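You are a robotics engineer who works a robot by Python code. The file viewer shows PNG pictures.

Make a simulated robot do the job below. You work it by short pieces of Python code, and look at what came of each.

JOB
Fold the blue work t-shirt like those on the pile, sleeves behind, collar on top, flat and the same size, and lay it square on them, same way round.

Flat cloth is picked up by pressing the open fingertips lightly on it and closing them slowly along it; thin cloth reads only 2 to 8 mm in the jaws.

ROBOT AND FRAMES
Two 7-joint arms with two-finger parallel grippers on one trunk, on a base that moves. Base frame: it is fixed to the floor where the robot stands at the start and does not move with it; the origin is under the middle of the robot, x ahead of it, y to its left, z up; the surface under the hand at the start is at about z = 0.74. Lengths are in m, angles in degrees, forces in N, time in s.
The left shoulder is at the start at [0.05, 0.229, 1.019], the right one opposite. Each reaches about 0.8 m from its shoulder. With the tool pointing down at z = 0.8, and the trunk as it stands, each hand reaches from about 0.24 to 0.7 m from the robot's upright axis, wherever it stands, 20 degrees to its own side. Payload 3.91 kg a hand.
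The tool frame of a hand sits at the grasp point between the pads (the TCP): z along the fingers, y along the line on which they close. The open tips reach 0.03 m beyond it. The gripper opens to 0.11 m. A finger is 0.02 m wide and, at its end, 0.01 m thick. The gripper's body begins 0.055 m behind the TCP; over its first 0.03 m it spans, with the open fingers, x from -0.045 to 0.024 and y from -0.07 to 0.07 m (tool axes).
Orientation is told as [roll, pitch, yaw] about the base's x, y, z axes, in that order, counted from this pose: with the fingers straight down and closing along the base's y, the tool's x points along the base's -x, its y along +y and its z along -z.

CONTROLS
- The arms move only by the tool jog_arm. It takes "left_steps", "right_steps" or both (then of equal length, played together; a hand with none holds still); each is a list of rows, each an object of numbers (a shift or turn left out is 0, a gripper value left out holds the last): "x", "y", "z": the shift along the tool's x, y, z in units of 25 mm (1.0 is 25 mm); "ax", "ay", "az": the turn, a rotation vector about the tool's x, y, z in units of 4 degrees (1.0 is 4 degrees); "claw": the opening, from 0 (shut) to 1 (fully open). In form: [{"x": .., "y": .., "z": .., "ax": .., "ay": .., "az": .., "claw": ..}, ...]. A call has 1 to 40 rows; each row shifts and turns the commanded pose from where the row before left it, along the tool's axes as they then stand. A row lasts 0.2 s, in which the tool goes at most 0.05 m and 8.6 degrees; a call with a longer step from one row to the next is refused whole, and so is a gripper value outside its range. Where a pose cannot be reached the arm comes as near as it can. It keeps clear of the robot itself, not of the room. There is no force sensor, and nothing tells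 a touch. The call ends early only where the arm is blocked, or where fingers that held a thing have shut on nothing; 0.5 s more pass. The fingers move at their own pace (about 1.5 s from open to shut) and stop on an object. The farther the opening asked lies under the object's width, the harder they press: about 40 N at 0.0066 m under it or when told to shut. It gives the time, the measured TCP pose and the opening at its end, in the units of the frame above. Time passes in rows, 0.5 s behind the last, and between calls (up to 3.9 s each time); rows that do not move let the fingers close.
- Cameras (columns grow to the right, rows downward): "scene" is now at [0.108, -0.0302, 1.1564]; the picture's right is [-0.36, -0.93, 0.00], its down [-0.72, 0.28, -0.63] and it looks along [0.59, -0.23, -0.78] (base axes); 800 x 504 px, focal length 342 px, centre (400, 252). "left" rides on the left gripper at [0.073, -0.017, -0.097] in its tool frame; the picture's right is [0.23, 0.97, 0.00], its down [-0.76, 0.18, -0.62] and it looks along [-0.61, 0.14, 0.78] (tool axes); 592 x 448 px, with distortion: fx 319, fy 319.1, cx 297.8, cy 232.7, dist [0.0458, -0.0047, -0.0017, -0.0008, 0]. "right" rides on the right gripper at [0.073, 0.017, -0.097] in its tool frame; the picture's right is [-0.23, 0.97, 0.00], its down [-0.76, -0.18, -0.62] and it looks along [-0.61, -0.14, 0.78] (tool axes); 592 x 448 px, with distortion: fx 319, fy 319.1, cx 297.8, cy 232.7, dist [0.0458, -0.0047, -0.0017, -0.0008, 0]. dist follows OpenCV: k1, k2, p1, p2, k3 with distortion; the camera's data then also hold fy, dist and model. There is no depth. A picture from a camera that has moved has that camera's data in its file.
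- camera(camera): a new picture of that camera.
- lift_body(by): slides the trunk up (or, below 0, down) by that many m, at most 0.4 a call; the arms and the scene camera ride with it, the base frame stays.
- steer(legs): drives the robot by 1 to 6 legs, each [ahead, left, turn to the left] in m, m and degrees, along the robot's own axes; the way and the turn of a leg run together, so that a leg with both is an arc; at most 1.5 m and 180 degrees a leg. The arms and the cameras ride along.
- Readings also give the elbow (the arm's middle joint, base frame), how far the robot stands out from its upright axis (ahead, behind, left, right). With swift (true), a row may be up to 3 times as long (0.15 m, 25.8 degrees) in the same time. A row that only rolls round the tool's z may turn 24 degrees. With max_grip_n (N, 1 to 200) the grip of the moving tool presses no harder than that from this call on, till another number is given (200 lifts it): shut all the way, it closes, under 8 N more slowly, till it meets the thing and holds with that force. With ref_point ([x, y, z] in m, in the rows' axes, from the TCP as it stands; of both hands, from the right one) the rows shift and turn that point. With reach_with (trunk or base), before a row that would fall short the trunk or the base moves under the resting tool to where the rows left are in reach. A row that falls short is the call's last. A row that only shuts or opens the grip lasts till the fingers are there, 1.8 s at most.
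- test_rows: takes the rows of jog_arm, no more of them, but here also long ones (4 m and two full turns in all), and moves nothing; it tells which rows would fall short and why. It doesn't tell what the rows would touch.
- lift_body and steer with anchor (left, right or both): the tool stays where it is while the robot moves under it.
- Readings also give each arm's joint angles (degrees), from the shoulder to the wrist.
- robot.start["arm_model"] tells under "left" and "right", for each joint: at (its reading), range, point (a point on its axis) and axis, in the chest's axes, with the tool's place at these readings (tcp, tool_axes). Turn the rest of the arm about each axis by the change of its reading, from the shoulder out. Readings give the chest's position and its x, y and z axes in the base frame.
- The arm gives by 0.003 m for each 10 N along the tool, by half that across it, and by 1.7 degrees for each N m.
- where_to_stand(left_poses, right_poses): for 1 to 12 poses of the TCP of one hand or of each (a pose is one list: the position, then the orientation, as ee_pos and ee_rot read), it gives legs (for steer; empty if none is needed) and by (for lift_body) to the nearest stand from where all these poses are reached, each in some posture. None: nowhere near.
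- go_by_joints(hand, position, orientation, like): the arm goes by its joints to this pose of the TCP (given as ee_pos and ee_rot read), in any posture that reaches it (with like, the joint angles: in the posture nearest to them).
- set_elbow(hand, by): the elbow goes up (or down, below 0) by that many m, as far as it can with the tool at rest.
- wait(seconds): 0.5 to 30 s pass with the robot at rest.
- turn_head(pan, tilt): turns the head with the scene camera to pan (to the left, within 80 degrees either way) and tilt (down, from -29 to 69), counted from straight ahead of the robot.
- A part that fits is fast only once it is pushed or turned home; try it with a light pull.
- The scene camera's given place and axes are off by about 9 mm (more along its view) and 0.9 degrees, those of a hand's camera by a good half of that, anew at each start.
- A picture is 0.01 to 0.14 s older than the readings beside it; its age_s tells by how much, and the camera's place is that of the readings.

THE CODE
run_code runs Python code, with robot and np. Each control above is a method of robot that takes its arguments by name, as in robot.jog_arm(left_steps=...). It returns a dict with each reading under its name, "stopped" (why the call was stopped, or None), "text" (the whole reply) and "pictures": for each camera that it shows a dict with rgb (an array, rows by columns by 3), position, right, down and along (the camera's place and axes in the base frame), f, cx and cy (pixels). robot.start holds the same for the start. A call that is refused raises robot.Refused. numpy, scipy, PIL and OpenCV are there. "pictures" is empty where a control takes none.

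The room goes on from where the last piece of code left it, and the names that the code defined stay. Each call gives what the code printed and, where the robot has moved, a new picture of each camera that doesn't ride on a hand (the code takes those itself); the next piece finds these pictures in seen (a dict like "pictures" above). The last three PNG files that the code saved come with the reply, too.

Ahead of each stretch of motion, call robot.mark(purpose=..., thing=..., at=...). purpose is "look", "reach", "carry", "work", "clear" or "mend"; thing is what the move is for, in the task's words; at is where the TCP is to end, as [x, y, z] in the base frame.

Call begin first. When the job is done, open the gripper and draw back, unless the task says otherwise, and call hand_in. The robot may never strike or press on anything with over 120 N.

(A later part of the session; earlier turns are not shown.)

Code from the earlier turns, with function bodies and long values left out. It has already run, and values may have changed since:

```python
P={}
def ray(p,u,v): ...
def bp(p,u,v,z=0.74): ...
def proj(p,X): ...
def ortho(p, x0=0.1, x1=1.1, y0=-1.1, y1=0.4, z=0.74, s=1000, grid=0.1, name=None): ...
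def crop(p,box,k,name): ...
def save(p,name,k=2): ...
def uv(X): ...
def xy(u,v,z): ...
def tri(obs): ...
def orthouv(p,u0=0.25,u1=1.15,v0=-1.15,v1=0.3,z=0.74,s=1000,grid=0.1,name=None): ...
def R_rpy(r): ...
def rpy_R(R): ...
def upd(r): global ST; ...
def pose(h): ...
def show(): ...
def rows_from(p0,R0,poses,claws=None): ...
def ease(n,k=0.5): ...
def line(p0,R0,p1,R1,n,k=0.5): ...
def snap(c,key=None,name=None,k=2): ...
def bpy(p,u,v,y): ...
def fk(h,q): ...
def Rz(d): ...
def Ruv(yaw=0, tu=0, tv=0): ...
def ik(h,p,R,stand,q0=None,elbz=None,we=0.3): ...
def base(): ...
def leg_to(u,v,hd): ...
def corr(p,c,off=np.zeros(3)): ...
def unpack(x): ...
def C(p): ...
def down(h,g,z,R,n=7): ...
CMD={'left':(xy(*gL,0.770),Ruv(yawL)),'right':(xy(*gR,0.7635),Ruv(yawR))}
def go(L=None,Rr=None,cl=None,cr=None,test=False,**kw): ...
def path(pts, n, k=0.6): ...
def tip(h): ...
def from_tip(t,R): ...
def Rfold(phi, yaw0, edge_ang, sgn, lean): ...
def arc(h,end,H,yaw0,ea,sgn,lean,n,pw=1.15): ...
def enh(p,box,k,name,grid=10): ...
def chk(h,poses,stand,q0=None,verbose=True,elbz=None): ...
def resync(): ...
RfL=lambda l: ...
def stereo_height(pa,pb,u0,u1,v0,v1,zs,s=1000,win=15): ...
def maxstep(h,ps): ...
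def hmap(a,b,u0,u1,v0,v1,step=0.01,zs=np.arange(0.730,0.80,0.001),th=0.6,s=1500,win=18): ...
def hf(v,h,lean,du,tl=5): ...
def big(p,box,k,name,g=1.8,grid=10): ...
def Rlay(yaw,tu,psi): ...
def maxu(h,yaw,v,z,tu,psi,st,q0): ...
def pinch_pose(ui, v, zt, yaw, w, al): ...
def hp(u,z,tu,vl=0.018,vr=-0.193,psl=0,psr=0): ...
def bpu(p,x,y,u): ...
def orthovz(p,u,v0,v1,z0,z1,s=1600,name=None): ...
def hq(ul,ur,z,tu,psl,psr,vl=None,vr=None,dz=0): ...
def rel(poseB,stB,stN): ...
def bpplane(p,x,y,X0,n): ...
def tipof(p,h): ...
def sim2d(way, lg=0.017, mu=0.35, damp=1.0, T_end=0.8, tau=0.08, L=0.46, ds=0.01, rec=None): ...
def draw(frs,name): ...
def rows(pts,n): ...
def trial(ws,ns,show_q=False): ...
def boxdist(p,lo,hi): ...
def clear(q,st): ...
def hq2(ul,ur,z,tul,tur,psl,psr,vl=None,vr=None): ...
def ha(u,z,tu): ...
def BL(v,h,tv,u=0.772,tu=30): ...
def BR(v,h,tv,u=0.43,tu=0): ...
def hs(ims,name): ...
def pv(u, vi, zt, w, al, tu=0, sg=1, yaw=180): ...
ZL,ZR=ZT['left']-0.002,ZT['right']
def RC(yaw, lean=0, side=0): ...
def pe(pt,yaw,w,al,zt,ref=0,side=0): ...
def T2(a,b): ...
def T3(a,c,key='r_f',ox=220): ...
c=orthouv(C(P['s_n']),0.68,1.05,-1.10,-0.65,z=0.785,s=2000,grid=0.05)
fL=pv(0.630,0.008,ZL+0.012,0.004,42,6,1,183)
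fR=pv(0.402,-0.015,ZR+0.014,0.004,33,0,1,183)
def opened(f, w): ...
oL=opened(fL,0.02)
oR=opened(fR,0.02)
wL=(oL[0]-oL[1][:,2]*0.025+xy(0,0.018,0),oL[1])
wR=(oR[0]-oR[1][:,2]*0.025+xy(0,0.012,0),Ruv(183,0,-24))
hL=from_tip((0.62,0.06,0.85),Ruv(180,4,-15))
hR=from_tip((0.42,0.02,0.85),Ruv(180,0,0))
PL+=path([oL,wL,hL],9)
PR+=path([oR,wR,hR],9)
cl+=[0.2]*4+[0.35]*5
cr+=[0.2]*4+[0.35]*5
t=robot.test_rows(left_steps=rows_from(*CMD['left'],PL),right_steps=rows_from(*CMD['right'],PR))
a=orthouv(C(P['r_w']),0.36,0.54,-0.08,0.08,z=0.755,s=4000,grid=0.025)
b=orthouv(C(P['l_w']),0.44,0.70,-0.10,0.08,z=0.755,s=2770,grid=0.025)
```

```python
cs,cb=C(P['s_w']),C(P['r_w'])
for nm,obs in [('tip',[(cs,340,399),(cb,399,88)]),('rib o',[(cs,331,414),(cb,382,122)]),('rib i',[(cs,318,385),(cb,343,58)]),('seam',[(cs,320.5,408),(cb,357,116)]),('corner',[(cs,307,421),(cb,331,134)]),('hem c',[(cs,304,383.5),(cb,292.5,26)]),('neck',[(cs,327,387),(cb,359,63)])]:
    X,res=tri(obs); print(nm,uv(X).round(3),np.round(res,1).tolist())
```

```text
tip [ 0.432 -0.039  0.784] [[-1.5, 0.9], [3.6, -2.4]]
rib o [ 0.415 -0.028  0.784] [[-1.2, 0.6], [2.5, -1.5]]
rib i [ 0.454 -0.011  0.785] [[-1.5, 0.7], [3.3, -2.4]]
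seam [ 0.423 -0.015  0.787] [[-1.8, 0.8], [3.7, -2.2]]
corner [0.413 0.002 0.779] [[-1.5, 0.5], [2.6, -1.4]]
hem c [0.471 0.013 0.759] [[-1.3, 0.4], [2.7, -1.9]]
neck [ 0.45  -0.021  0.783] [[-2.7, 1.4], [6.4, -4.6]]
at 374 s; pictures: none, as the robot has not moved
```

```python
hv=pv(0.427,-0.051,0.79,0.032,0,0,1,183)
robot.mark(purpose='reach',thing='turned-back neck corner of the blue t-shirt',at=list(map(float,pv(0.427,-0.051,0.762,0.032,0,0,1,183)[0])))
r=go(Rr=path([CMD['right'],pv(0.425,-0.04,0.815,0.032,0,0,1,183),hv],6),cr=0.032/0.11)
r=snap('right','r_x'); big(P['r_x'],(190,40,410,240),5,'b_a.png',g=1.6,grid=10)
```

```text
left uv [0.6183 0.0685 0.8788] rot [15.2, 4.1, -172.4] w 0.0389 q [78.5, 43.6, -81.0, 97.5, -92.3, 77.5, 52.8] elb [0.409 0.347 1.054]
right uv [ 0.4273 -0.0348  0.8192] rot [-0.3, -0.1, -170.2] w 0.0324 q [79.2, 7.3, -97.4, 109.6, -103.0, 85.1, 100.4] elb [ 0.477 -0.331  1.038]
t 375.5 base uv [ 0.1237 -0.0836] head 6.9 chest [ 0.1241 -0.0808  1.0981] out [0.58, 0.3, 0.49, 0.31] stopped None
right meas-cmd [ 0.0003  0.0002 -0.0008] 0.4
at 376 s; pictures: scene, b_a.png
```

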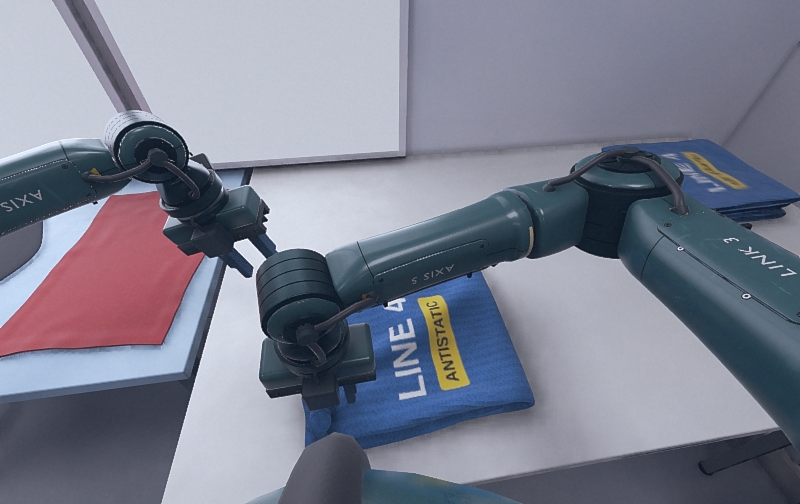

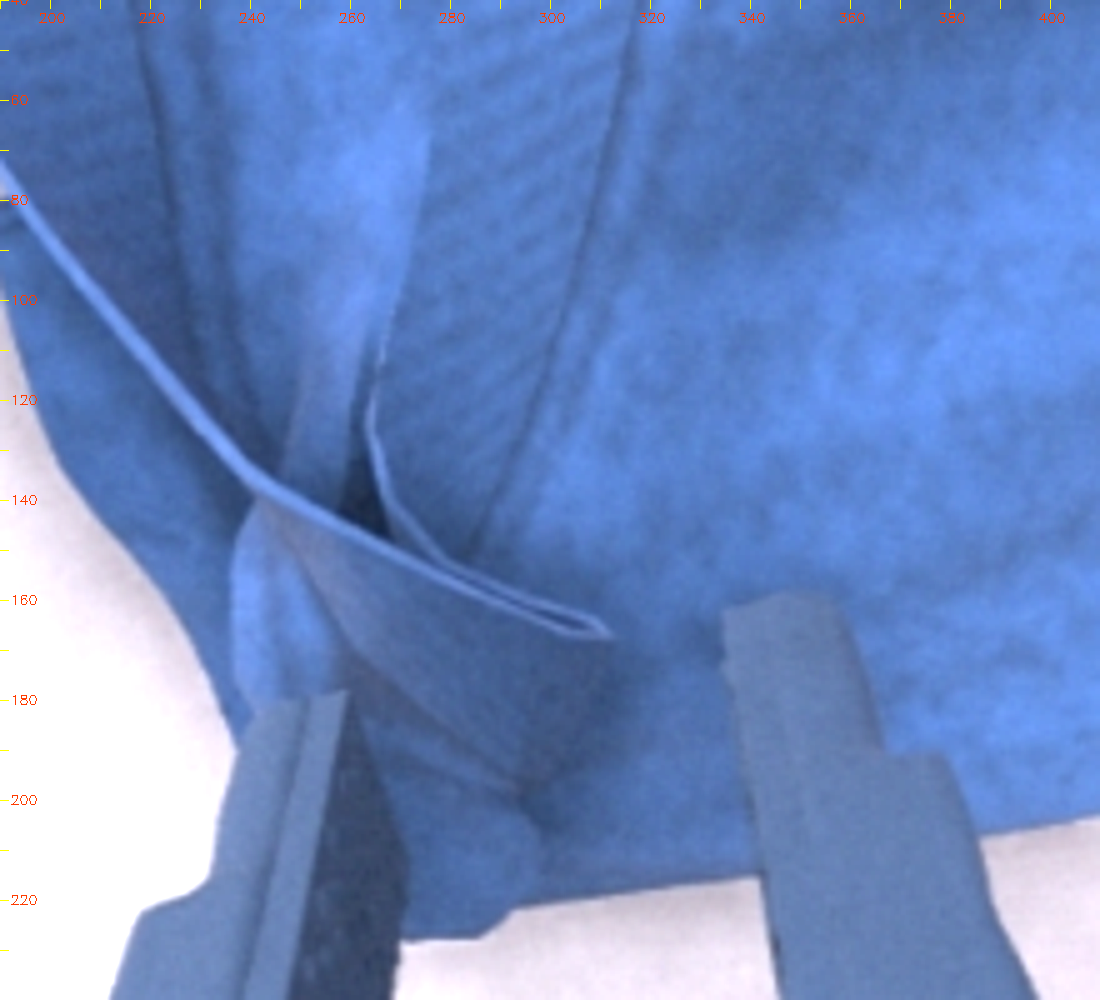

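```python
ca,cb=C(P['r_w']),C(P['r_x'])
for nm,obs in [('tip',[(ca,399.5,87.5),(cb,312,167)]),('rib o',[(ca,381,120),(cb,295,199)]),('rib i',[(ca,343,58),(cb,241,137)]),('chest seam',[(ca,396,20),(cb,311,80)])]:
    X,res=tri(obs); print(nm,uv(X).round(4),np.round(res,1).tolist())
```

```text
tip [ 0.4283 -0.0397  0.7757] [[0.3, 0.3], [-0.2, -0.3]]
rib o [ 0.4119 -0.0281  0.7755] [[0.4, 0.3], [-0.3, -0.4]]
rib i [ 0.4505 -0.0105  0.7773] [[1.5, 2.3], [-2.0, -2.6]]
chest seam [ 0.4578 -0.0453  0.7446] [[-0.6, -1.4], [0.9, 1.7]]
at 376 s; pictures: none, as the robot has not moved
```

```python
g=pv(0.422,-0.050,0.7635,0.032,0,0,1,183)
r=go(Rr=line(*CMD['right'],*g,4))
r=snap('right','r_y'); big(P['r_y'],(190,60,410,260),5,'b_a.png',g=1.6,grid=10)
```

```text
left uv [0.6183 0.0685 0.8789] rot [15.2, 4.1, -172.4] w 0.0389 q [78.5, 43.6, -81.0, 97.5, -92.3, 77.5, 52.8] elb [0.409 0.347 1.054]
right uv [ 0.4224 -0.0334  0.793 ] rot [-0.3, -0.1, -170.2] w 0.0324 q [76.7, 6.7, -100.1, 108.5, -106.4, 83.1, 100.9] elb [ 0.473 -0.328  1.023]
t 376.7 base uv [ 0.1237 -0.0836] head 6.9 chest [ 0.1241 -0.0807  1.0981] out [0.58, 0.3, 0.49, 0.31] stopped None
right meas-cmd [ 0.0004  0.0006 -0.0005] 0.4
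at 377 s; pictures: scene, b_a.png
```

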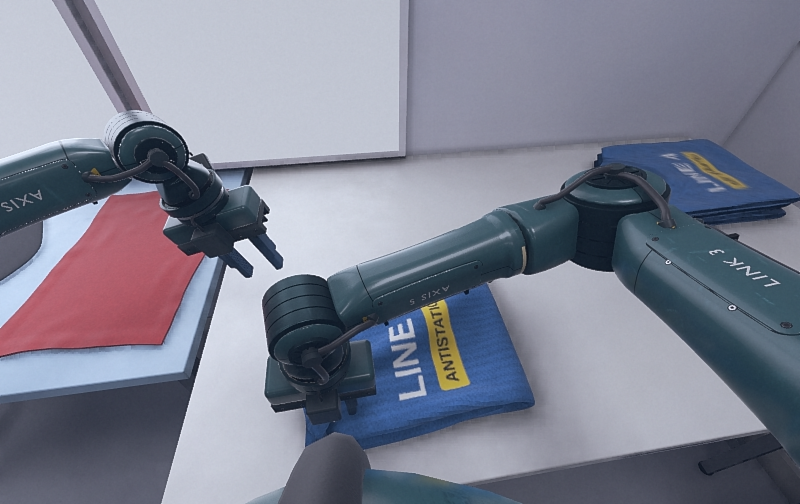

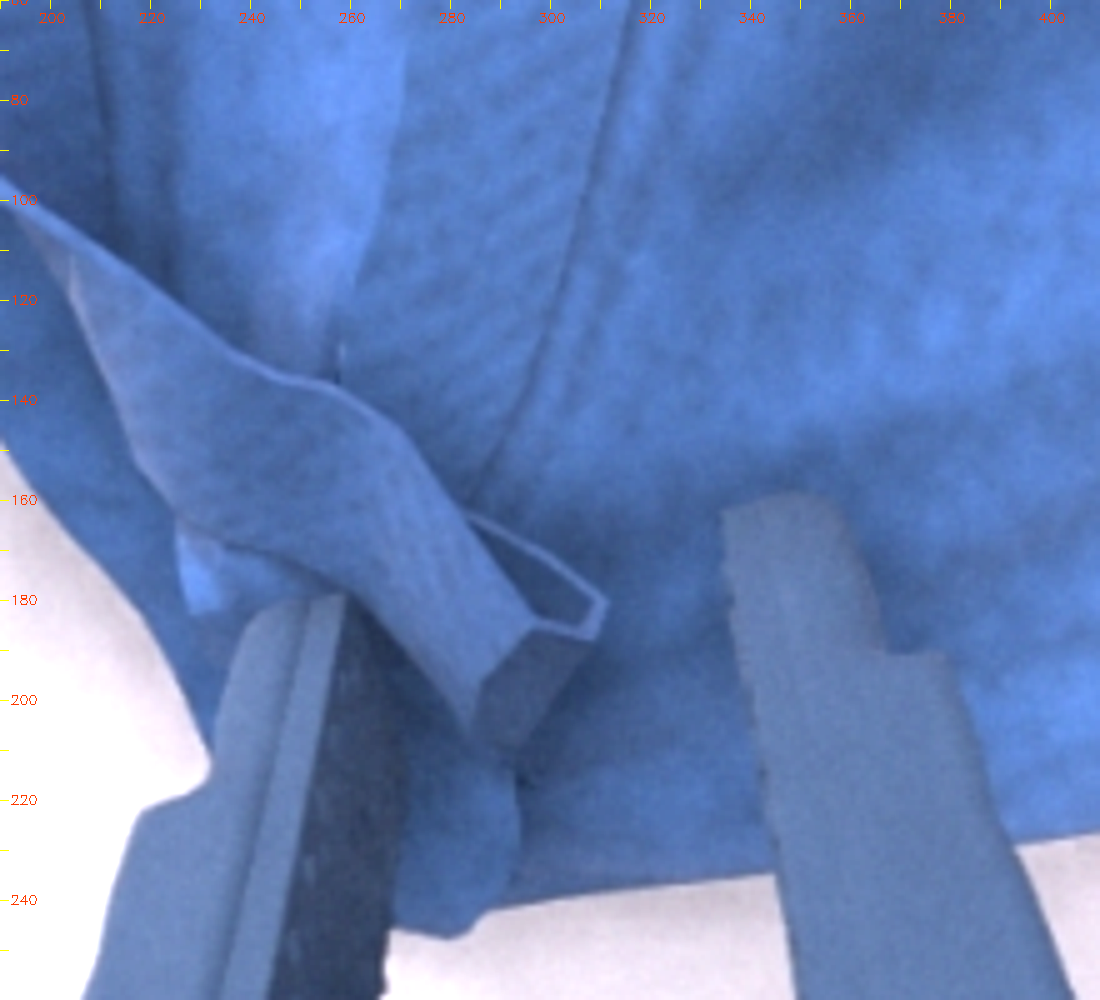

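```python
ws=[0.025,0.018,0.011,0.004,0.004,0.004]
PR=[pv(0.423,-0.019-w,0.7635+0.0003*i,w,0,0,1,183) for i,w in enumerate(ws)]
cr=[0.032/0.11]+[w/0.11 for w in ws[:3]]+[0,0]
end=pv(0.432,0.034,0.755,0.004,16,0,1,183)
PR2=path([PR[-1],pv(0.427,0.0,0.783,0.004,6,0,1,183),end],8)
t=robot.test_rows(right_steps=rows_from(*CMD['right'],PR+PR2)); print(t['text'],maxstep('right',PR+PR2))
robot.mark(purpose='work',thing='turned-back neck corner of the blue t-shirt, laid flat',at=list(map(float,end[0])))
if 'every row' in t['text']:
    r=go(Rr=PR+PR2,cr=cr+[0]*8)
    r=snap('right','r_y','r_b.png',2); l=snap('left','l_y','l_b.png',2)
```

```text
every row is in reach (np.float64(0.0121), np.float64(2.7))
left uv [0.6182 0.0684 0.8788] rot [15.2, 4.1, -172.4] w 0.0389 q [78.5, 43.6, -81.0, 97.5, -92.3, 77.5, 52.9] elb [0.409 0.347 1.054]
right uv [0.4319 0.0451 0.7859] rot [16.1, -0.8, -170.2] w 0.003 q [76.8, -18.1, -102.7, 77.8, -98.4, 95.2, 95.1] elb [ 0.454 -0.196  1.028]
t 386.4 base uv [ 0.1237 -0.0836] head 6.9 chest [ 0.1241 -0.0807  1.0981] out [0.58, 0.3, 0.49, 0.3] stopped None
right meas-cmd [-0.0001  0.0009 -0.0007] 0.1
at 387 s; pictures: scene, r_b.png, l_b.png
```

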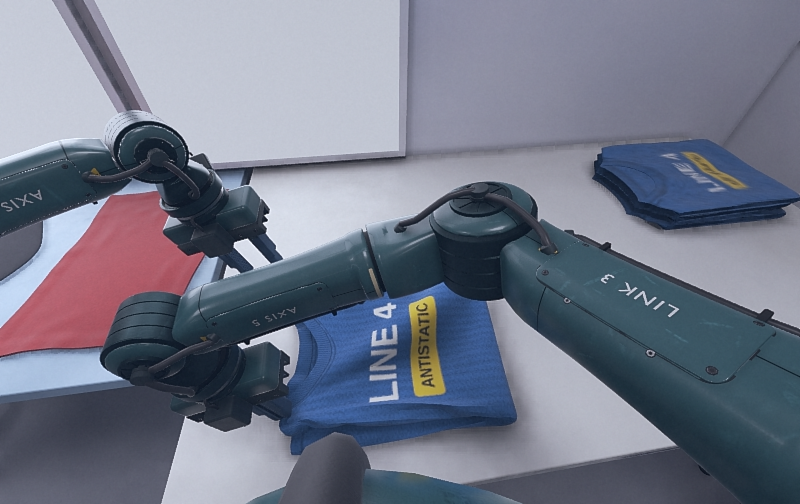

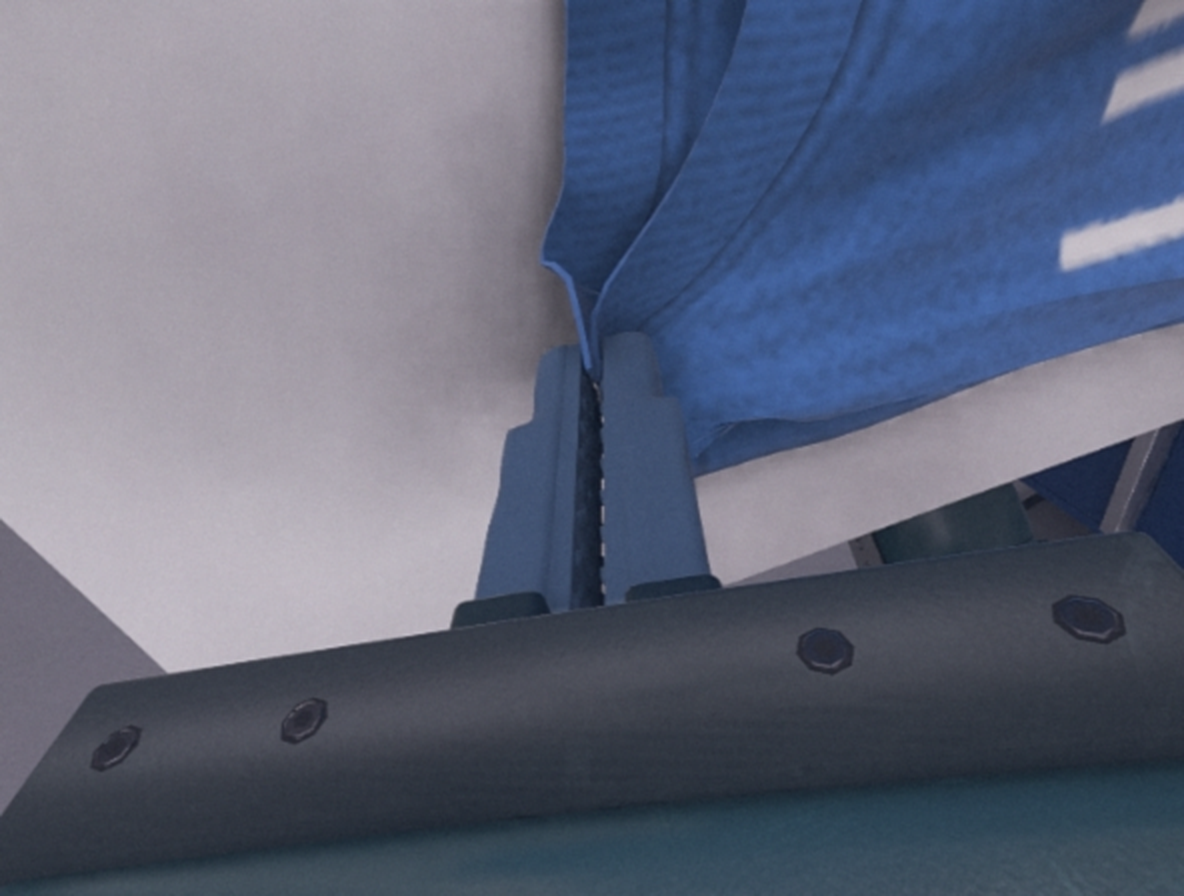

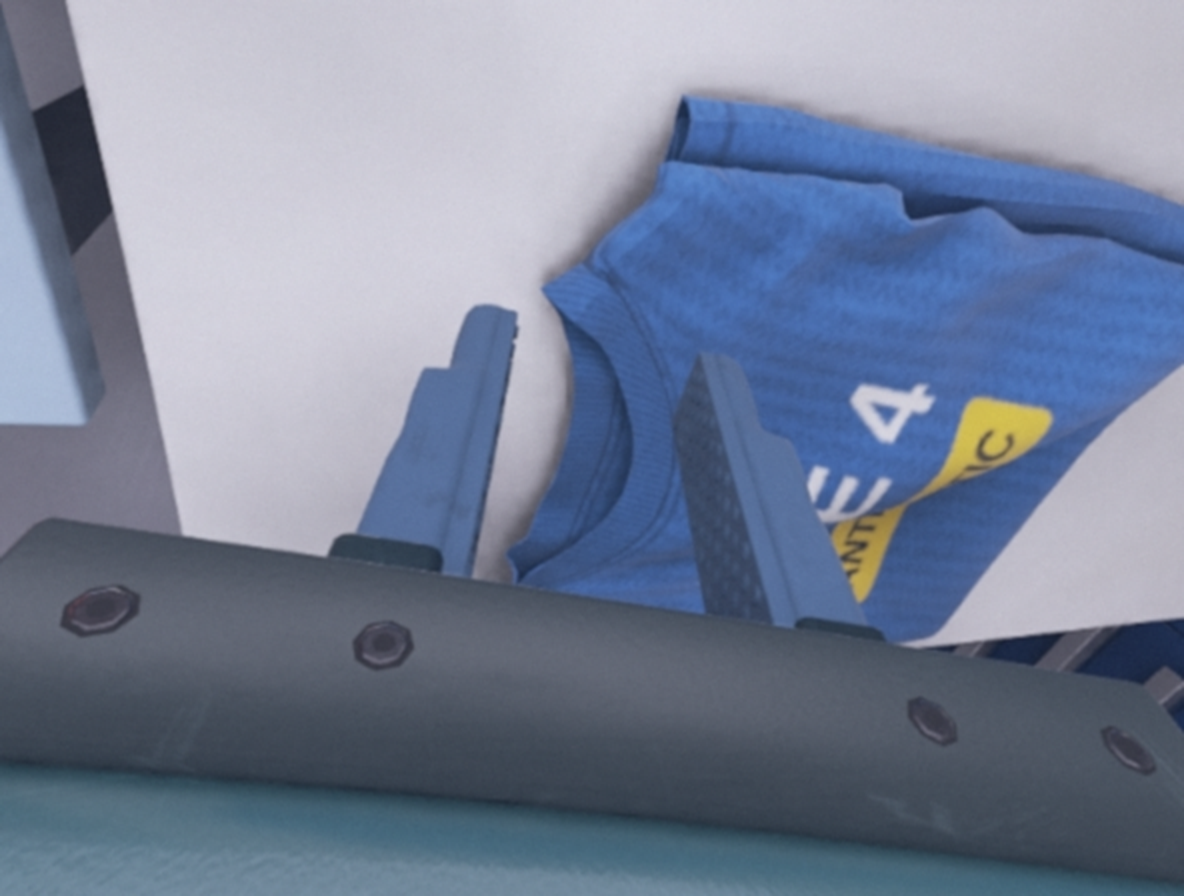

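```python
f=CMD['right']; f2=pv(0.432,0.034,0.749,0.004,18,0,1,183)
PR=[f2,f2,opened(f2,0.006),opened(f2,0.012)]; cr=[0,0.12,0.2,0.2]
o=PR[-1]
w=(o[0]-o[1][:,2]*0.03+xy(0,0.008,0),Ruv(183,0,-12))
hR=from_tip((0.47,-0.22,0.90),Ruv(180,0,0))
PR+=path([o,w,from_tip((0.44,0.02,0.85),Ruv(181,0,-3)),hR],14); cr+=[0.2]*4+[0.45]*10
t=robot.test_rows(right_steps=rows_from(*CMD['right'],PR)); print(t['text'],maxstep('right',PR))
robot.mark(purpose='clear',thing='neck corner of the blue t-shirt',at=list(map(float,hR[0])))
if 'every row' in t['text']:
    r=go(Rr=PR,cr=cr)
    s=snap('scene','s_z'); r=snap('right','r_z','r_b.png',2); l=snap('left','l_z','l_b.png',2)
    a=orthouv(C(P['s_z']),0.3,0.85,-0.6,0.15,z=0.75,s=1400,grid=0.05,name='o_b.png')
```

```text
every row is in reach (np.float64(0.0348), np.float64(3.3))
left uv [0.6183 0.0687 0.8787] rot [15.2, 4.1, -172.4] w 0.0389 q [78.5, 43.6, -81.0, 97.5, -92.3, 77.5, 52.8] elb [0.409 0.347 1.054]
right uv [ 0.4695 -0.2193  0.9288] rot [0.0, -0.1, -173.1] w 0.0491 q [86.1, 44.0, -81.4, 126.4, -88.7, 96.4, 82.1] elb [ 0.409 -0.512  1.085]
t 391.7 base uv [ 0.1237 -0.0836] head 6.9 chest [ 0.1241 -0.0806  1.0981] out [0.58, 0.3, 0.49, 0.49] stopped None
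right meas-cmd [-0.0005  0.0007 -0.0012] 0.1
at 392 s; pictures: scene, r_b.png, l_b.png, o_b.png
```

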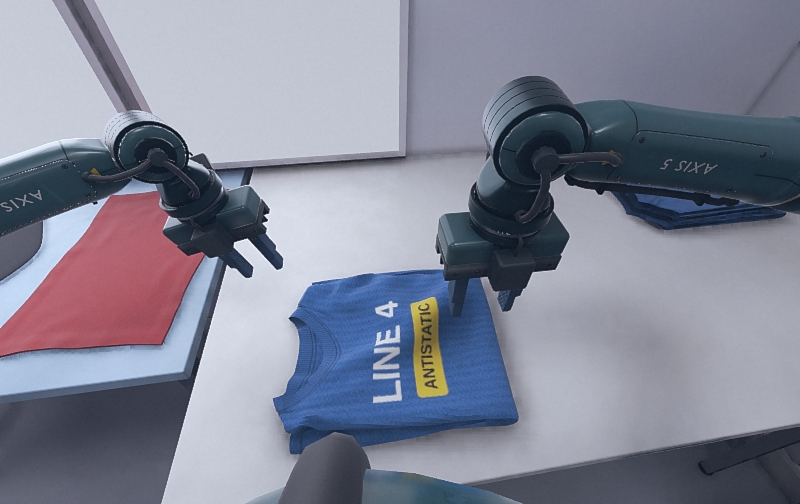

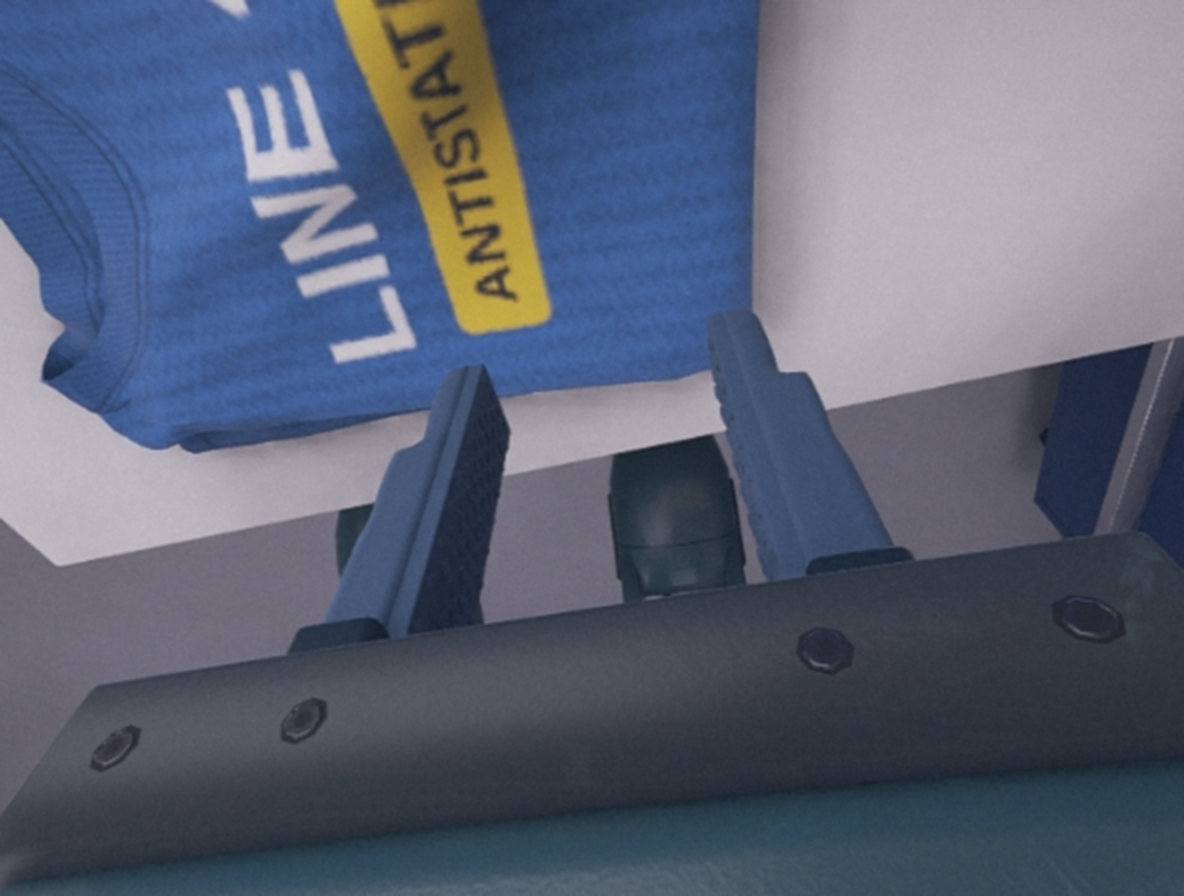

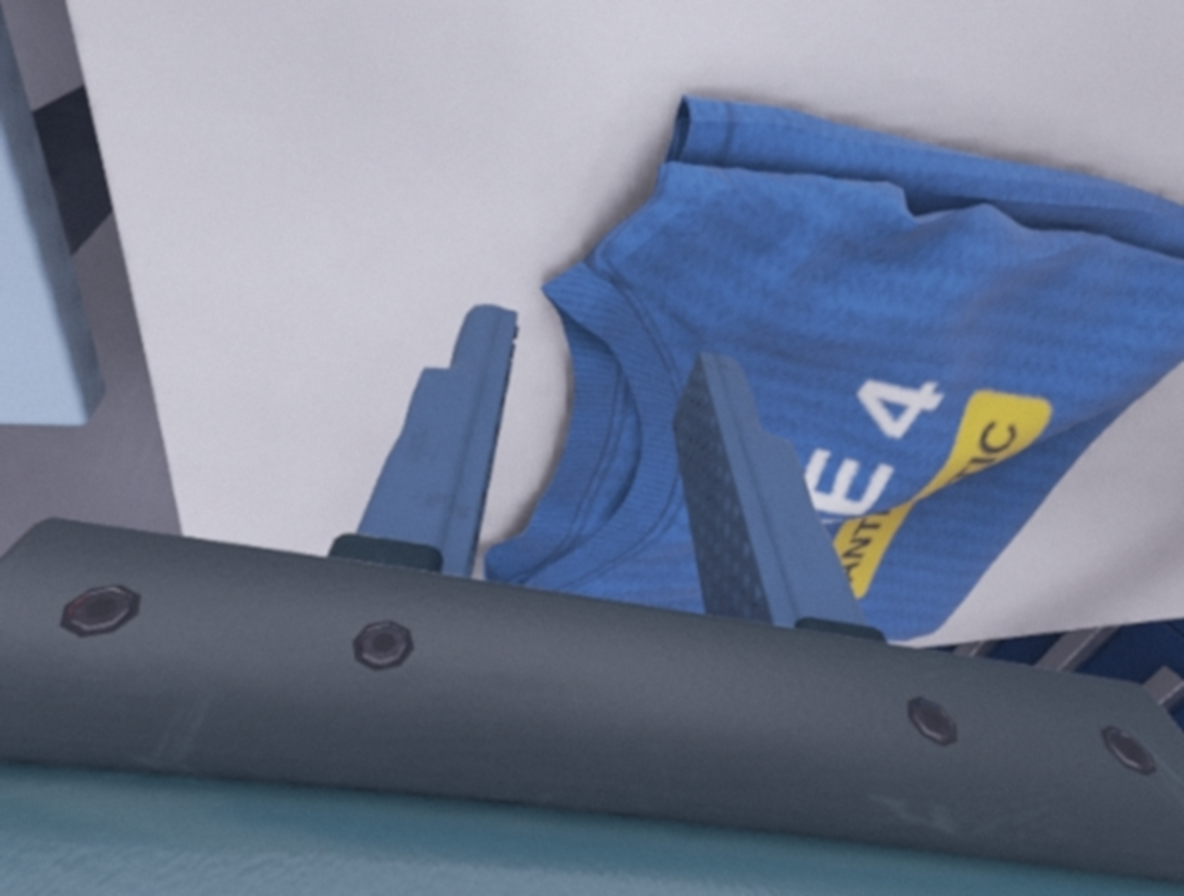

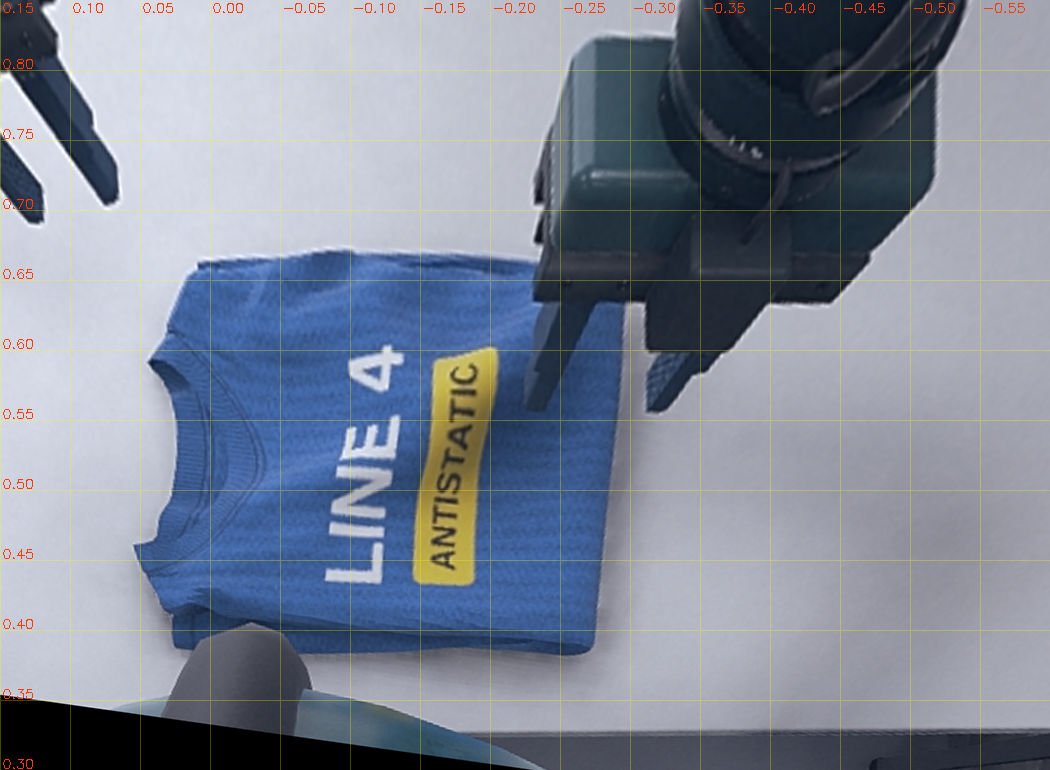

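```python
for st in [(0.198,-0.485,0,1.098),(0.198,-0.485,4,1.098),(0.198,-0.485,0,1.06)]:
    print(st)
    q=np.array([80,10,-95,90,-110,60,90.])
    for pz in [pv(0.637,-0.27,ZR+0.07,0.06,10,40,-1),pv(0.637,-0.27,ZR,0.06,10,40,-1),pv(0.80,-0.43,ZR+0.01,0.008,15,43,-1),pv(0.95,-0.575,ZR+0.01,0.008,15,47,-1),pv(0.85,-0.57,ZR,0.06,10,40,-1),pv(0.86,-0.70,ZR+0.10,0.008,15,40,-1),pv(0.87,-0.90,ZR+0.08,0.008,10,42,-1),pv(0.875,-1.03,ZR+0.06,0.008,8,45,-1),pv(0.875,-1.05,ZR+0.06,0.008,0,45,-1)]:
        q,e,ea,el=ik('right',*pz,st,q0=q); print('  R',uv(pz[0]).round(2),q.round(0),round(e,4),el.round(3),clear(q,st))
```

```text
(0.198, -0.485, 0, 1.098)
  R [ 0.62 -0.3   0.84] [  84.  -15. -106.   87. -137.   80.  116.] 0.0 [ 0.541 -0.616  1.061] (np.float64(0.183), np.float64(0.264))
  R [ 0.62 -0.3   0.77] [  76.  -17. -113.   80. -143.   74.  118.] 0.0 [ 0.53  -0.608  1.022] (np.float64(0.183), np.float64(0.264))
  R [ 0.78 -0.44  0.78] [  81.    6. -114.   77. -145.   50.  109.] 0.0 [ 0.553 -0.728  1.043] (np.float64(0.179), np.float64(0.264))
  R [ 0.93 -0.58  0.78] [  77.   10. -111.   42. -120.   23.   70.] 0.0 [ 0.548 -0.748  1.024] (np.float64(0.174), np.float64(0.264))
  R [ 0.83 -0.6   0.77] [  82.   26. -112.   77. -135.   39.   85.] 0.0 [ 0.531 -0.831  1.049] (np.float64(0.167), np.float64(0.255))
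  R [ 0.84 -0.71  0.87] [  92.   44. -109.   84. -113.   35.   62.] 0.0 [ 0.485 -0.915  1.098] (np.float64(0.163), np.float64(0.232))
  R [ 0.85 -0.91  0.85] [ 81.  56. -98.  66. -86.  31.  12.] 0.0 [ 0.434 -0.96   1.066] (np.float64(0.145), np.float64(0.194))
  R [ 0.85 -1.04  0.83] [ 69.  50. -76.  31. -64.  40. -34.] 0.0 [ 0.451 -0.938  1.026] (np.float64(0.136), np.float64(0.201))
  R [ 0.85 -1.05  0.82] [ 70.  50. -80.  32. -69.  36. -33.] 0.0 [ 0.451 -0.939  1.029] (np.float64(0.137), np.float64(0.201))
(0.198, -0.485, 4, 1.098)
  R [ 0.62 -0.3   0.84] [  84.  -11. -105.   90. -138.   82.  118.] 0.0 [ 0.557 -0.614  1.059] (np.float64(0.185), np.float64(0.271))
  R [ 0.62 -0.3   0.77] [  76.  -12. -112.   83. -144.   77.  120.] 0.0 [ 0.546 -0.606  1.02 ] (np.float64(0.185), np.float64(0.271))
  R [ 0.78 -0.44  0.78] [  81.   12. -113.   81. -147.   52.  112.] 0.0 [ 0.569 -0.733  1.044] (np.float64(0.183), np.float64(0.271))
  R [ 0.93 -0.58  0.78] [  77.   18. -107.   51. -130.   26.   77.] 0.0 [ 0.56  -0.768  1.024] (np.float64(0.179), np.float64(0.271))
  R [ 0.83 -0.6   0.77] [  80.   32. -109.   82. -139.   42.   87.] 0.0 [ 0.54  -0.841  1.045] (np.float64(0.172), np.float64(0.261))
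  R [ 0.84 -0.71  0.87] [  90.   51. -107.   88. -117.   37.   64.] 0.0 [ 0.49  -0.923  1.093] (np.float64(0.167), np.float64(0.237))
  R [ 0.85 -0.91  0.85] [ 81.  63. -98.  70. -88.  31.  15.] 0.0 [ 0.436 -0.967  1.07 ] (np.float64(0.151), np.float64(0.201))
  R [ 0.85 -1.04  0.83] [ 67.  59. -77.  39. -62.  37. -31.] 0.0 [ 0.447 -0.952  1.031] (np.float64(0.141), np.float64(0.202))
  R [ 0.85 -1.05  0.82] [ 68.  59. -80.  39. -68.  33. -30.] 0.0 [ 0.447 -0.953  1.035] (np.float64(0.142), np.float64(0.202))
(0.198, -0.485, 0, 1.06)
  R [ 0.62 -0.3   0.84] [  89.  -14. -103.   89. -133.   82.  115.] 0.0 [ 0.543 -0.619  1.049] (np.float64(0.155), np.float64(0.253))
  R [ 0.62 -0.3   0.77] [  82.  -16. -110.   84. -139.   77.  118.] 0.0 [ 0.537 -0.611  1.01 ] (np.float64(0.155), np.float64(0.253))
  R [ 0.78 -0.44  0.78] [  85.    8. -111.   81. -141.   52.  107.] 0.0 [ 0.556 -0.737  1.027] (np.float64(0.153), np.float64(0.253))
  R [ 0.93 -0.58  0.78] [  82.   13. -110.   49. -120.   27.   71.] 0.0 [ 0.55  -0.765  1.009] (np.float64(0.149), np.float64(0.253))
  R [ 0.83 -0.6   0.77] [  86.   27. -112.   81. -131.   42.   83.] 0.0 [ 0.531 -0.84   1.035] (np.float64(0.142), np.float64(0.245))
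  R [ 0.84 -0.71  0.87] [  95.   45. -107.   86. -109.   39.   59.] 0.0 [ 0.481 -0.919  1.075] (np.float64(0.134), np.float64(0.219))
  R [ 0.85 -0.91  0.85] [ 86.  58. -99.  68. -87.  35.  14.] 0.0 [ 0.43  -0.965  1.045] (np.float64(0.116), np.float64(0.182))
  R [ 0.85 -1.04  0.83] [ 74.  53. -81.  37. -66.  41. -28.] 0.0 [ 0.442 -0.951  1.009] (np.float64(0.109), np.float64(0.187))
  R [ 0.85 -1.05  0.82] [ 76.  54. -84.  38. -71.  37. -27.] 0.0 [ 0.442 -0.952  1.013] (np.float64(0.11), np.float64(0.187))
at 392 s; pictures: none, as the robot has not moved
```

```python
hR=pv(0.637,-0.268,ZR+0.075,0.062,8,40,-1)
robot.mark(purpose='reach',thing='fold edge of the folded blue t-shirt',at=list(map(float,hR[0])))
lg=leg_to(0.195,-0.483,4); print(lg)
r=upd(robot.steer(legs=[lg])); resync(); show(); print(base(),tip('left'),tip('right'))
s=snap('scene','s_A'); l=snap('left','l_A','l_b.png',2)
a=orthouv(C(P['s_A']),0.3,1.1,-1.15,0.1,z=0.75,s=1000,grid=0.05,name='o_b.png')
```

```text
[0.05764688027984298, -0.40167690233496783, 4.1]
left uv [ 0.6772 -0.314   0.8786] rot [15.2, 4.1, -169.1] w 0.0389 q [78.5, 43.6, -81.0, 97.5, -92.3, 77.5, 52.9] elb [ 0.452 -0.049  1.054]
right uv [ 0.5453 -0.6102  0.9286] rot [0.1, -0.1, -169.8] w 0.0491 q [86.1, 44.0, -81.5, 126.3, -88.7, 96.4, 82.1] elb [ 0.501 -0.905  1.085]
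t 395.8 base uv [ 0.1923 -0.4907] head 9.9 chest [ 0.1923 -0.4918  1.0983] out [0.58, 0.3, 0.49, 0.49] stopped None
(np.float64(0.19233269261385305), np.float64(-0.49069704029258737), 2.9000000000000004) [ 0.6797846  -0.32167498  0.8497236 ] [ 0.54525011 -0.61025885  0.89860009]
at 396 s; pictures: scene, l_b.png, o_b.png
```

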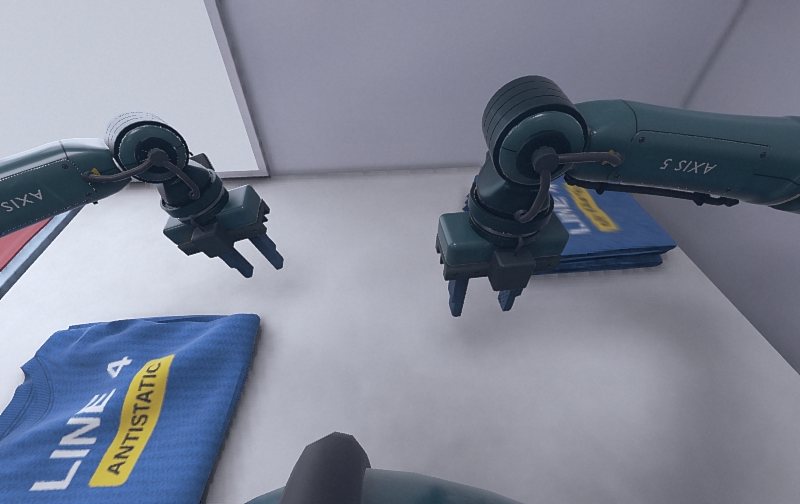

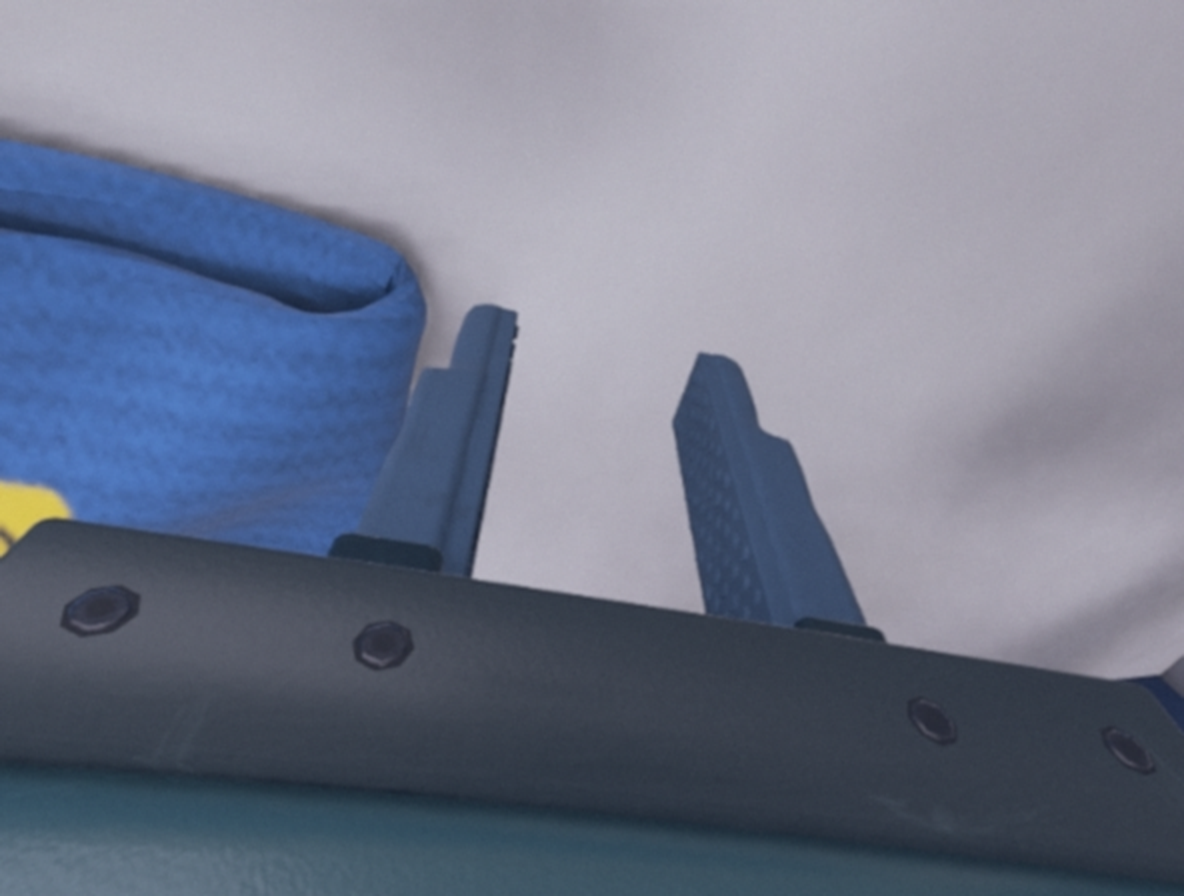

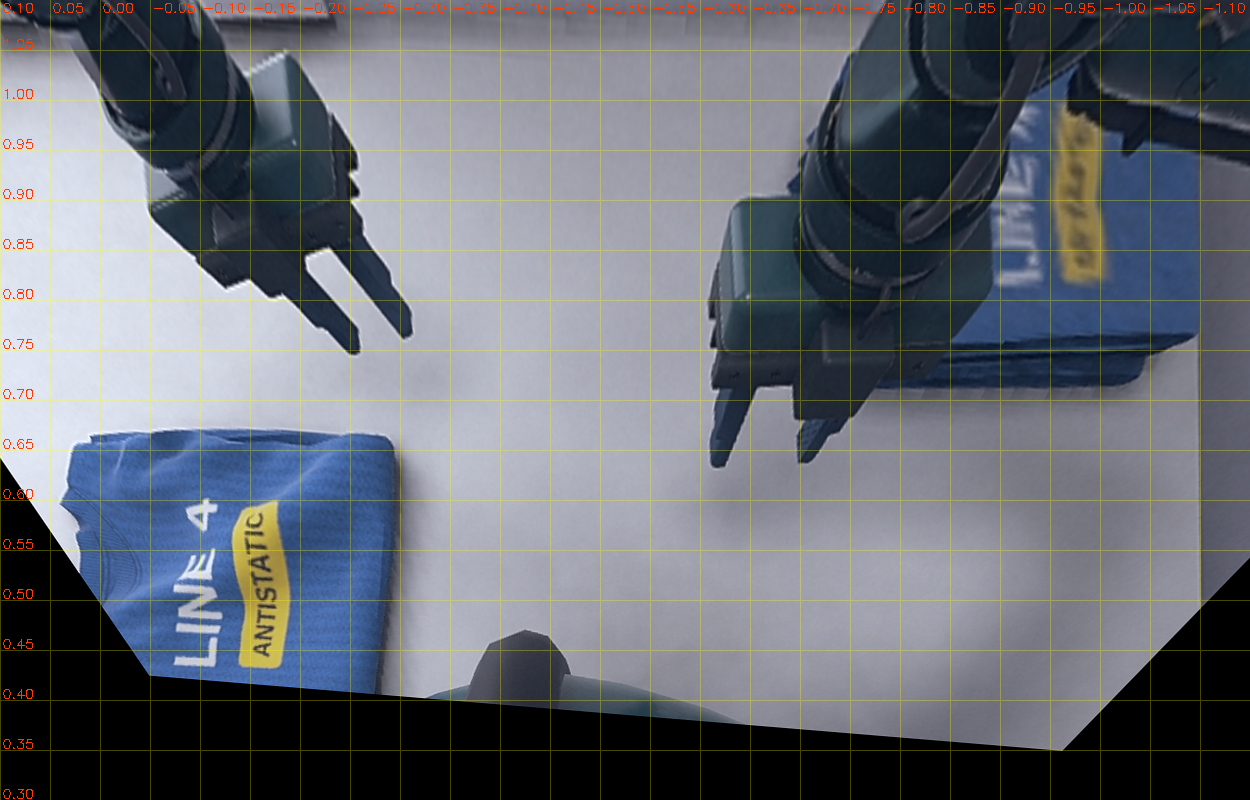

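```python
hmap(P['s_z'],P['s_A'],0.42,0.68,-0.31,0.05,step=0.02,th=0.55)
print()
hmap(P['s_v'],P['s_r'],0.72,1.02,-1.08,-0.68,step=0.025,zs=np.arange(0.74,0.81,0.001),th=0.6)
```

```text
0.03  0.01 -0.01 -0.03 -0.05 -0.07 -0.09 -0.11 -0.13 -0.15 -0.17 -0.19 -0.21 -0.23 -0.25 -0.27 -0.29
0.66     .    15    10     .    11    13    20    14     .    13    14    15     9     .     .     .     .
0.64    26    28     .     .     .    30    36     .     .    22    20    21     .     .     .     .     .
0.62    21    23     .    31     .    33    43    46    35    22    20     .     .     .     .     .     8
0.60     .     .    15     .     7     .     .    11     .     .     .     .    42     .     .     .     8
0.58     3     .    13     .     .     .    29    38    38    37     .    45    46     .     .     .     8
0.56    11    53     .     .     .     .     .    31    39     .    44    47    45     .     .     .    11
0.54    11     .     .    10     .     .    25     .    37    44    44     .     .     .    11     .     .
0.52     .     .     .     .     .     .    30    23    40    40     .    21     .     .     .     .     .
0.50     .     .     .     .    23     .    34    31    31     .     .    17     .     1     .     .     .
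0.48     .     .     .     .    27    25    16    13    19    18    13    17     .     6    15     .     7
0.46     .     .     .     .     .     .    15    22    22    21     .    20     .     .    24     .     .
0.44     .     .     .     .     .    25    16    23    23    22    20    23     .     .    24     .     9

     -0.71 -0.73 -0.76 -0.78 -0.81 -0.83 -0.86 -0.88 -0.91 -0.93 -0.96 -0.98 -1.01 -1.03 -1.06
0.99    16    54     .    49    52    60    49    47    51    15    57     .     .     .     .
0.97    14    50    38     .    48    49    49    41    31    57     .     .     .     .     .
0.94    12    43    44     .     .     .    58    51    48     .     .     .     .     .     .
0.92     .    45    49    43    44     .    52    48     .     .     .     .     .     .     .
0.89    38    39     .    49    49     .    52    51     .     .     .     .     .     .     .
0.87    38    40     .     .    52     .    49     .     .     .     .     .     .     .     .
0.84    39    41     .     .    53     .    30     .     .     .     .     .     .     .     .
0.82     .     .     .    50    53     .     .     .     .     .     .     .     .     .     .
0.79     .     .     .    55     .     .     .     .     .     .     .     .     .     .     .
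0.77     .     .     .     .     .     .     .     .     .     .     .     9     .     .     .
0.74     .     .     .     .     .     .     .     .     .     .    26    24    15     5     .
at 396 s; pictures: none, as the robot has not moved
```

```python
big(P['s_A'],(0,300,280,504),4,'b_a.png',g=1.3,grid=20)
hmap(P['s_z'],P['r_z'],0.40,0.56,-0.29,0.05,step=0.02,th=0.55)
print()
hmap(P['s_z'],P['l_z'],0.48,0.68,-0.29,0.05,step=0.02,th=0.5)
```

```text
      0.03  0.01 -0.01 -0.03 -0.05 -0.07 -0.09 -0.11 -0.13 -0.15 -0.17 -0.19 -0.21 -0.23 -0.25 -0.27
0.54     .     .     .     .     .     .     .     .     .     .     .     .     .     .     .     .
0.52     .     .     .    16     .     .    26     .    41    45     .    26     .     .     .     .
0.50    14    11    13     .     .     .     .    45     .    31     .    20    26     .     .     .
0.48     8     .     2     .     .     .     .    11     .    21    26    19     .     .     .    24
0.46     .     .     .     .     .     .    33    31     .    26    28    22     .    35    39    24
0.44     .    39     .     7     .     .    33    32    26    27    29    26    62     .    40    24
0.42     .     .    65    40     .     .    34    33     .    32    34     .     .     .    -5    23

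      0.03  0.01 -0.01 -0.03 -0.05 -0.07 -0.09 -0.11 -0.13 -0.15 -0.17 -0.19 -0.21 -0.23 -0.25 -0.27
0.66     8     .    23    23    22     1    29     .    26    24    22    20     .     .     .     .
0.64     9     .     .     .     .    41     .    48     .     .    46    45     .     .    -2     .
0.62     6     .    23     .    65     .     .    39    56    27    25    26     .     .     .     .
0.60     .    20    20     .    30    32    35    37    37     .     8    50     .     .    40     .
0.58     7    19    15     .     .     .    28    34    38    33    33    40    44     .    40     .
0.56    -4     6     .     .    49     .    21    32    37     .    44    44    43    28     .     .
0.54     0     5     .     .     .     .    22    27    35    42    43     .    58    47     .     .
0.52     2     6    10     .     .     .     .    33    38    10     .     .     .    26     .     .
0.50     3     6    14     .     .     .     .     .    60     .    53     .     .    17     .     .
at 396 s; pictures: b_a.png
```

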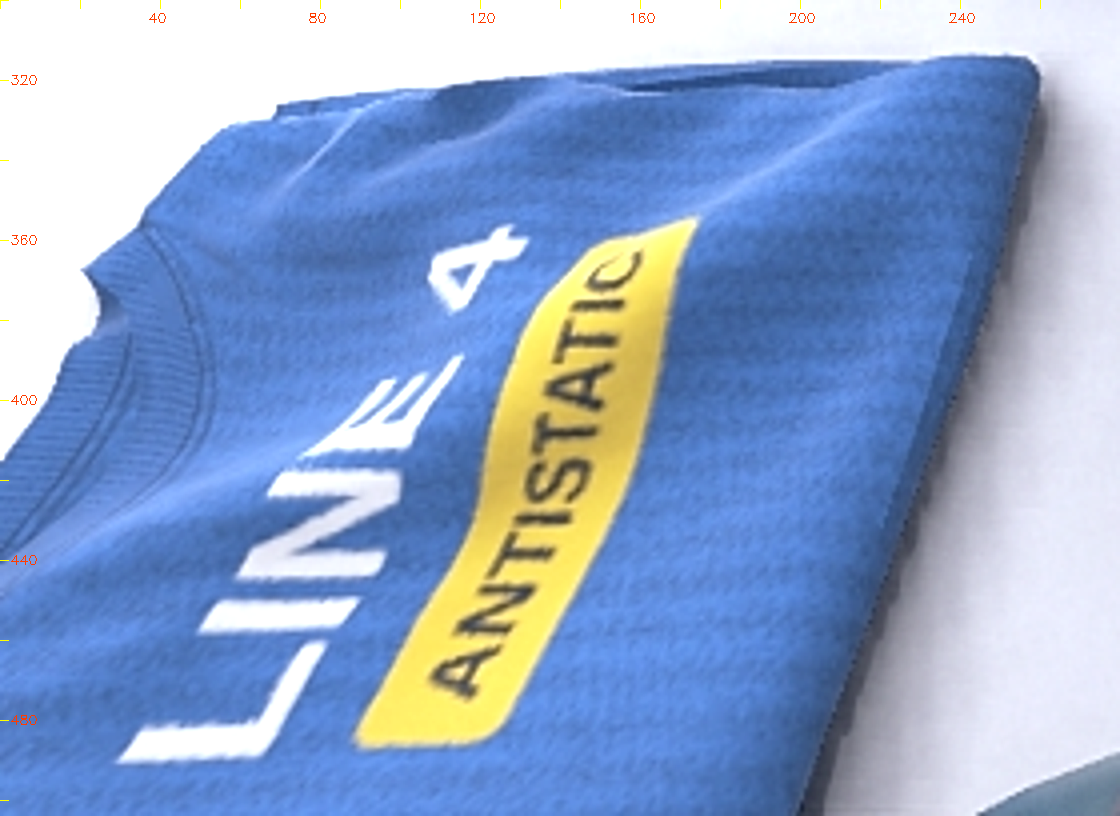

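```python
p1=pe((0.562,-0.182),195,0.04,0,ZL+0.02,0); a1=pe((0.562,-0.182),195,0.04,0,ZL+0.07,0)
robot.mark(purpose='work',thing='folded blue t-shirt, patted flat',at=list(map(float,p1[0])))
PL=path([CMD['left'],pe((0.60,-0.22),192,0.04,0,ZL+0.09,0),a1],7)+line(*a1,*p1,5)
t=robot.test_rows(left_steps=rows_from(*CMD['left'],PL)); print(t['text'],maxstep('left',PL))
if 'every row' in t['text']:
    r=go(PL,cl=0.04/0.11)
    l=snap('left','l_B','l_b.png',2)
```

```text
every row is in reach (np.float64(0.034), np.float64(4.8))
left uv [ 0.5618 -0.182   0.792 ] rot [-0.1, 0.1, -158.2] w 0.0389 q [69.6, 65.8, -88.5, 115.3, -105.1, 78.3, 62.6] elb [0.351 0.021 1.048]
right uv [ 0.545  -0.6099  0.9288] rot [0.1, -0.1, -169.8] w 0.0491 q [86.1, 43.9, -81.5, 126.3, -88.7, 96.4, 82.1] elb [ 0.501 -0.905  1.085]
t 398.5 base uv [ 0.1922 -0.4906] head 9.9 chest [ 0.1919 -0.4916  1.0983] out [0.48, 0.3, 0.57, 0.49] stopped None
left meas-cmd [-0.0002 -0.      0.001 ] 0.2
at 399 s; pictures: scene, l_b.png
```

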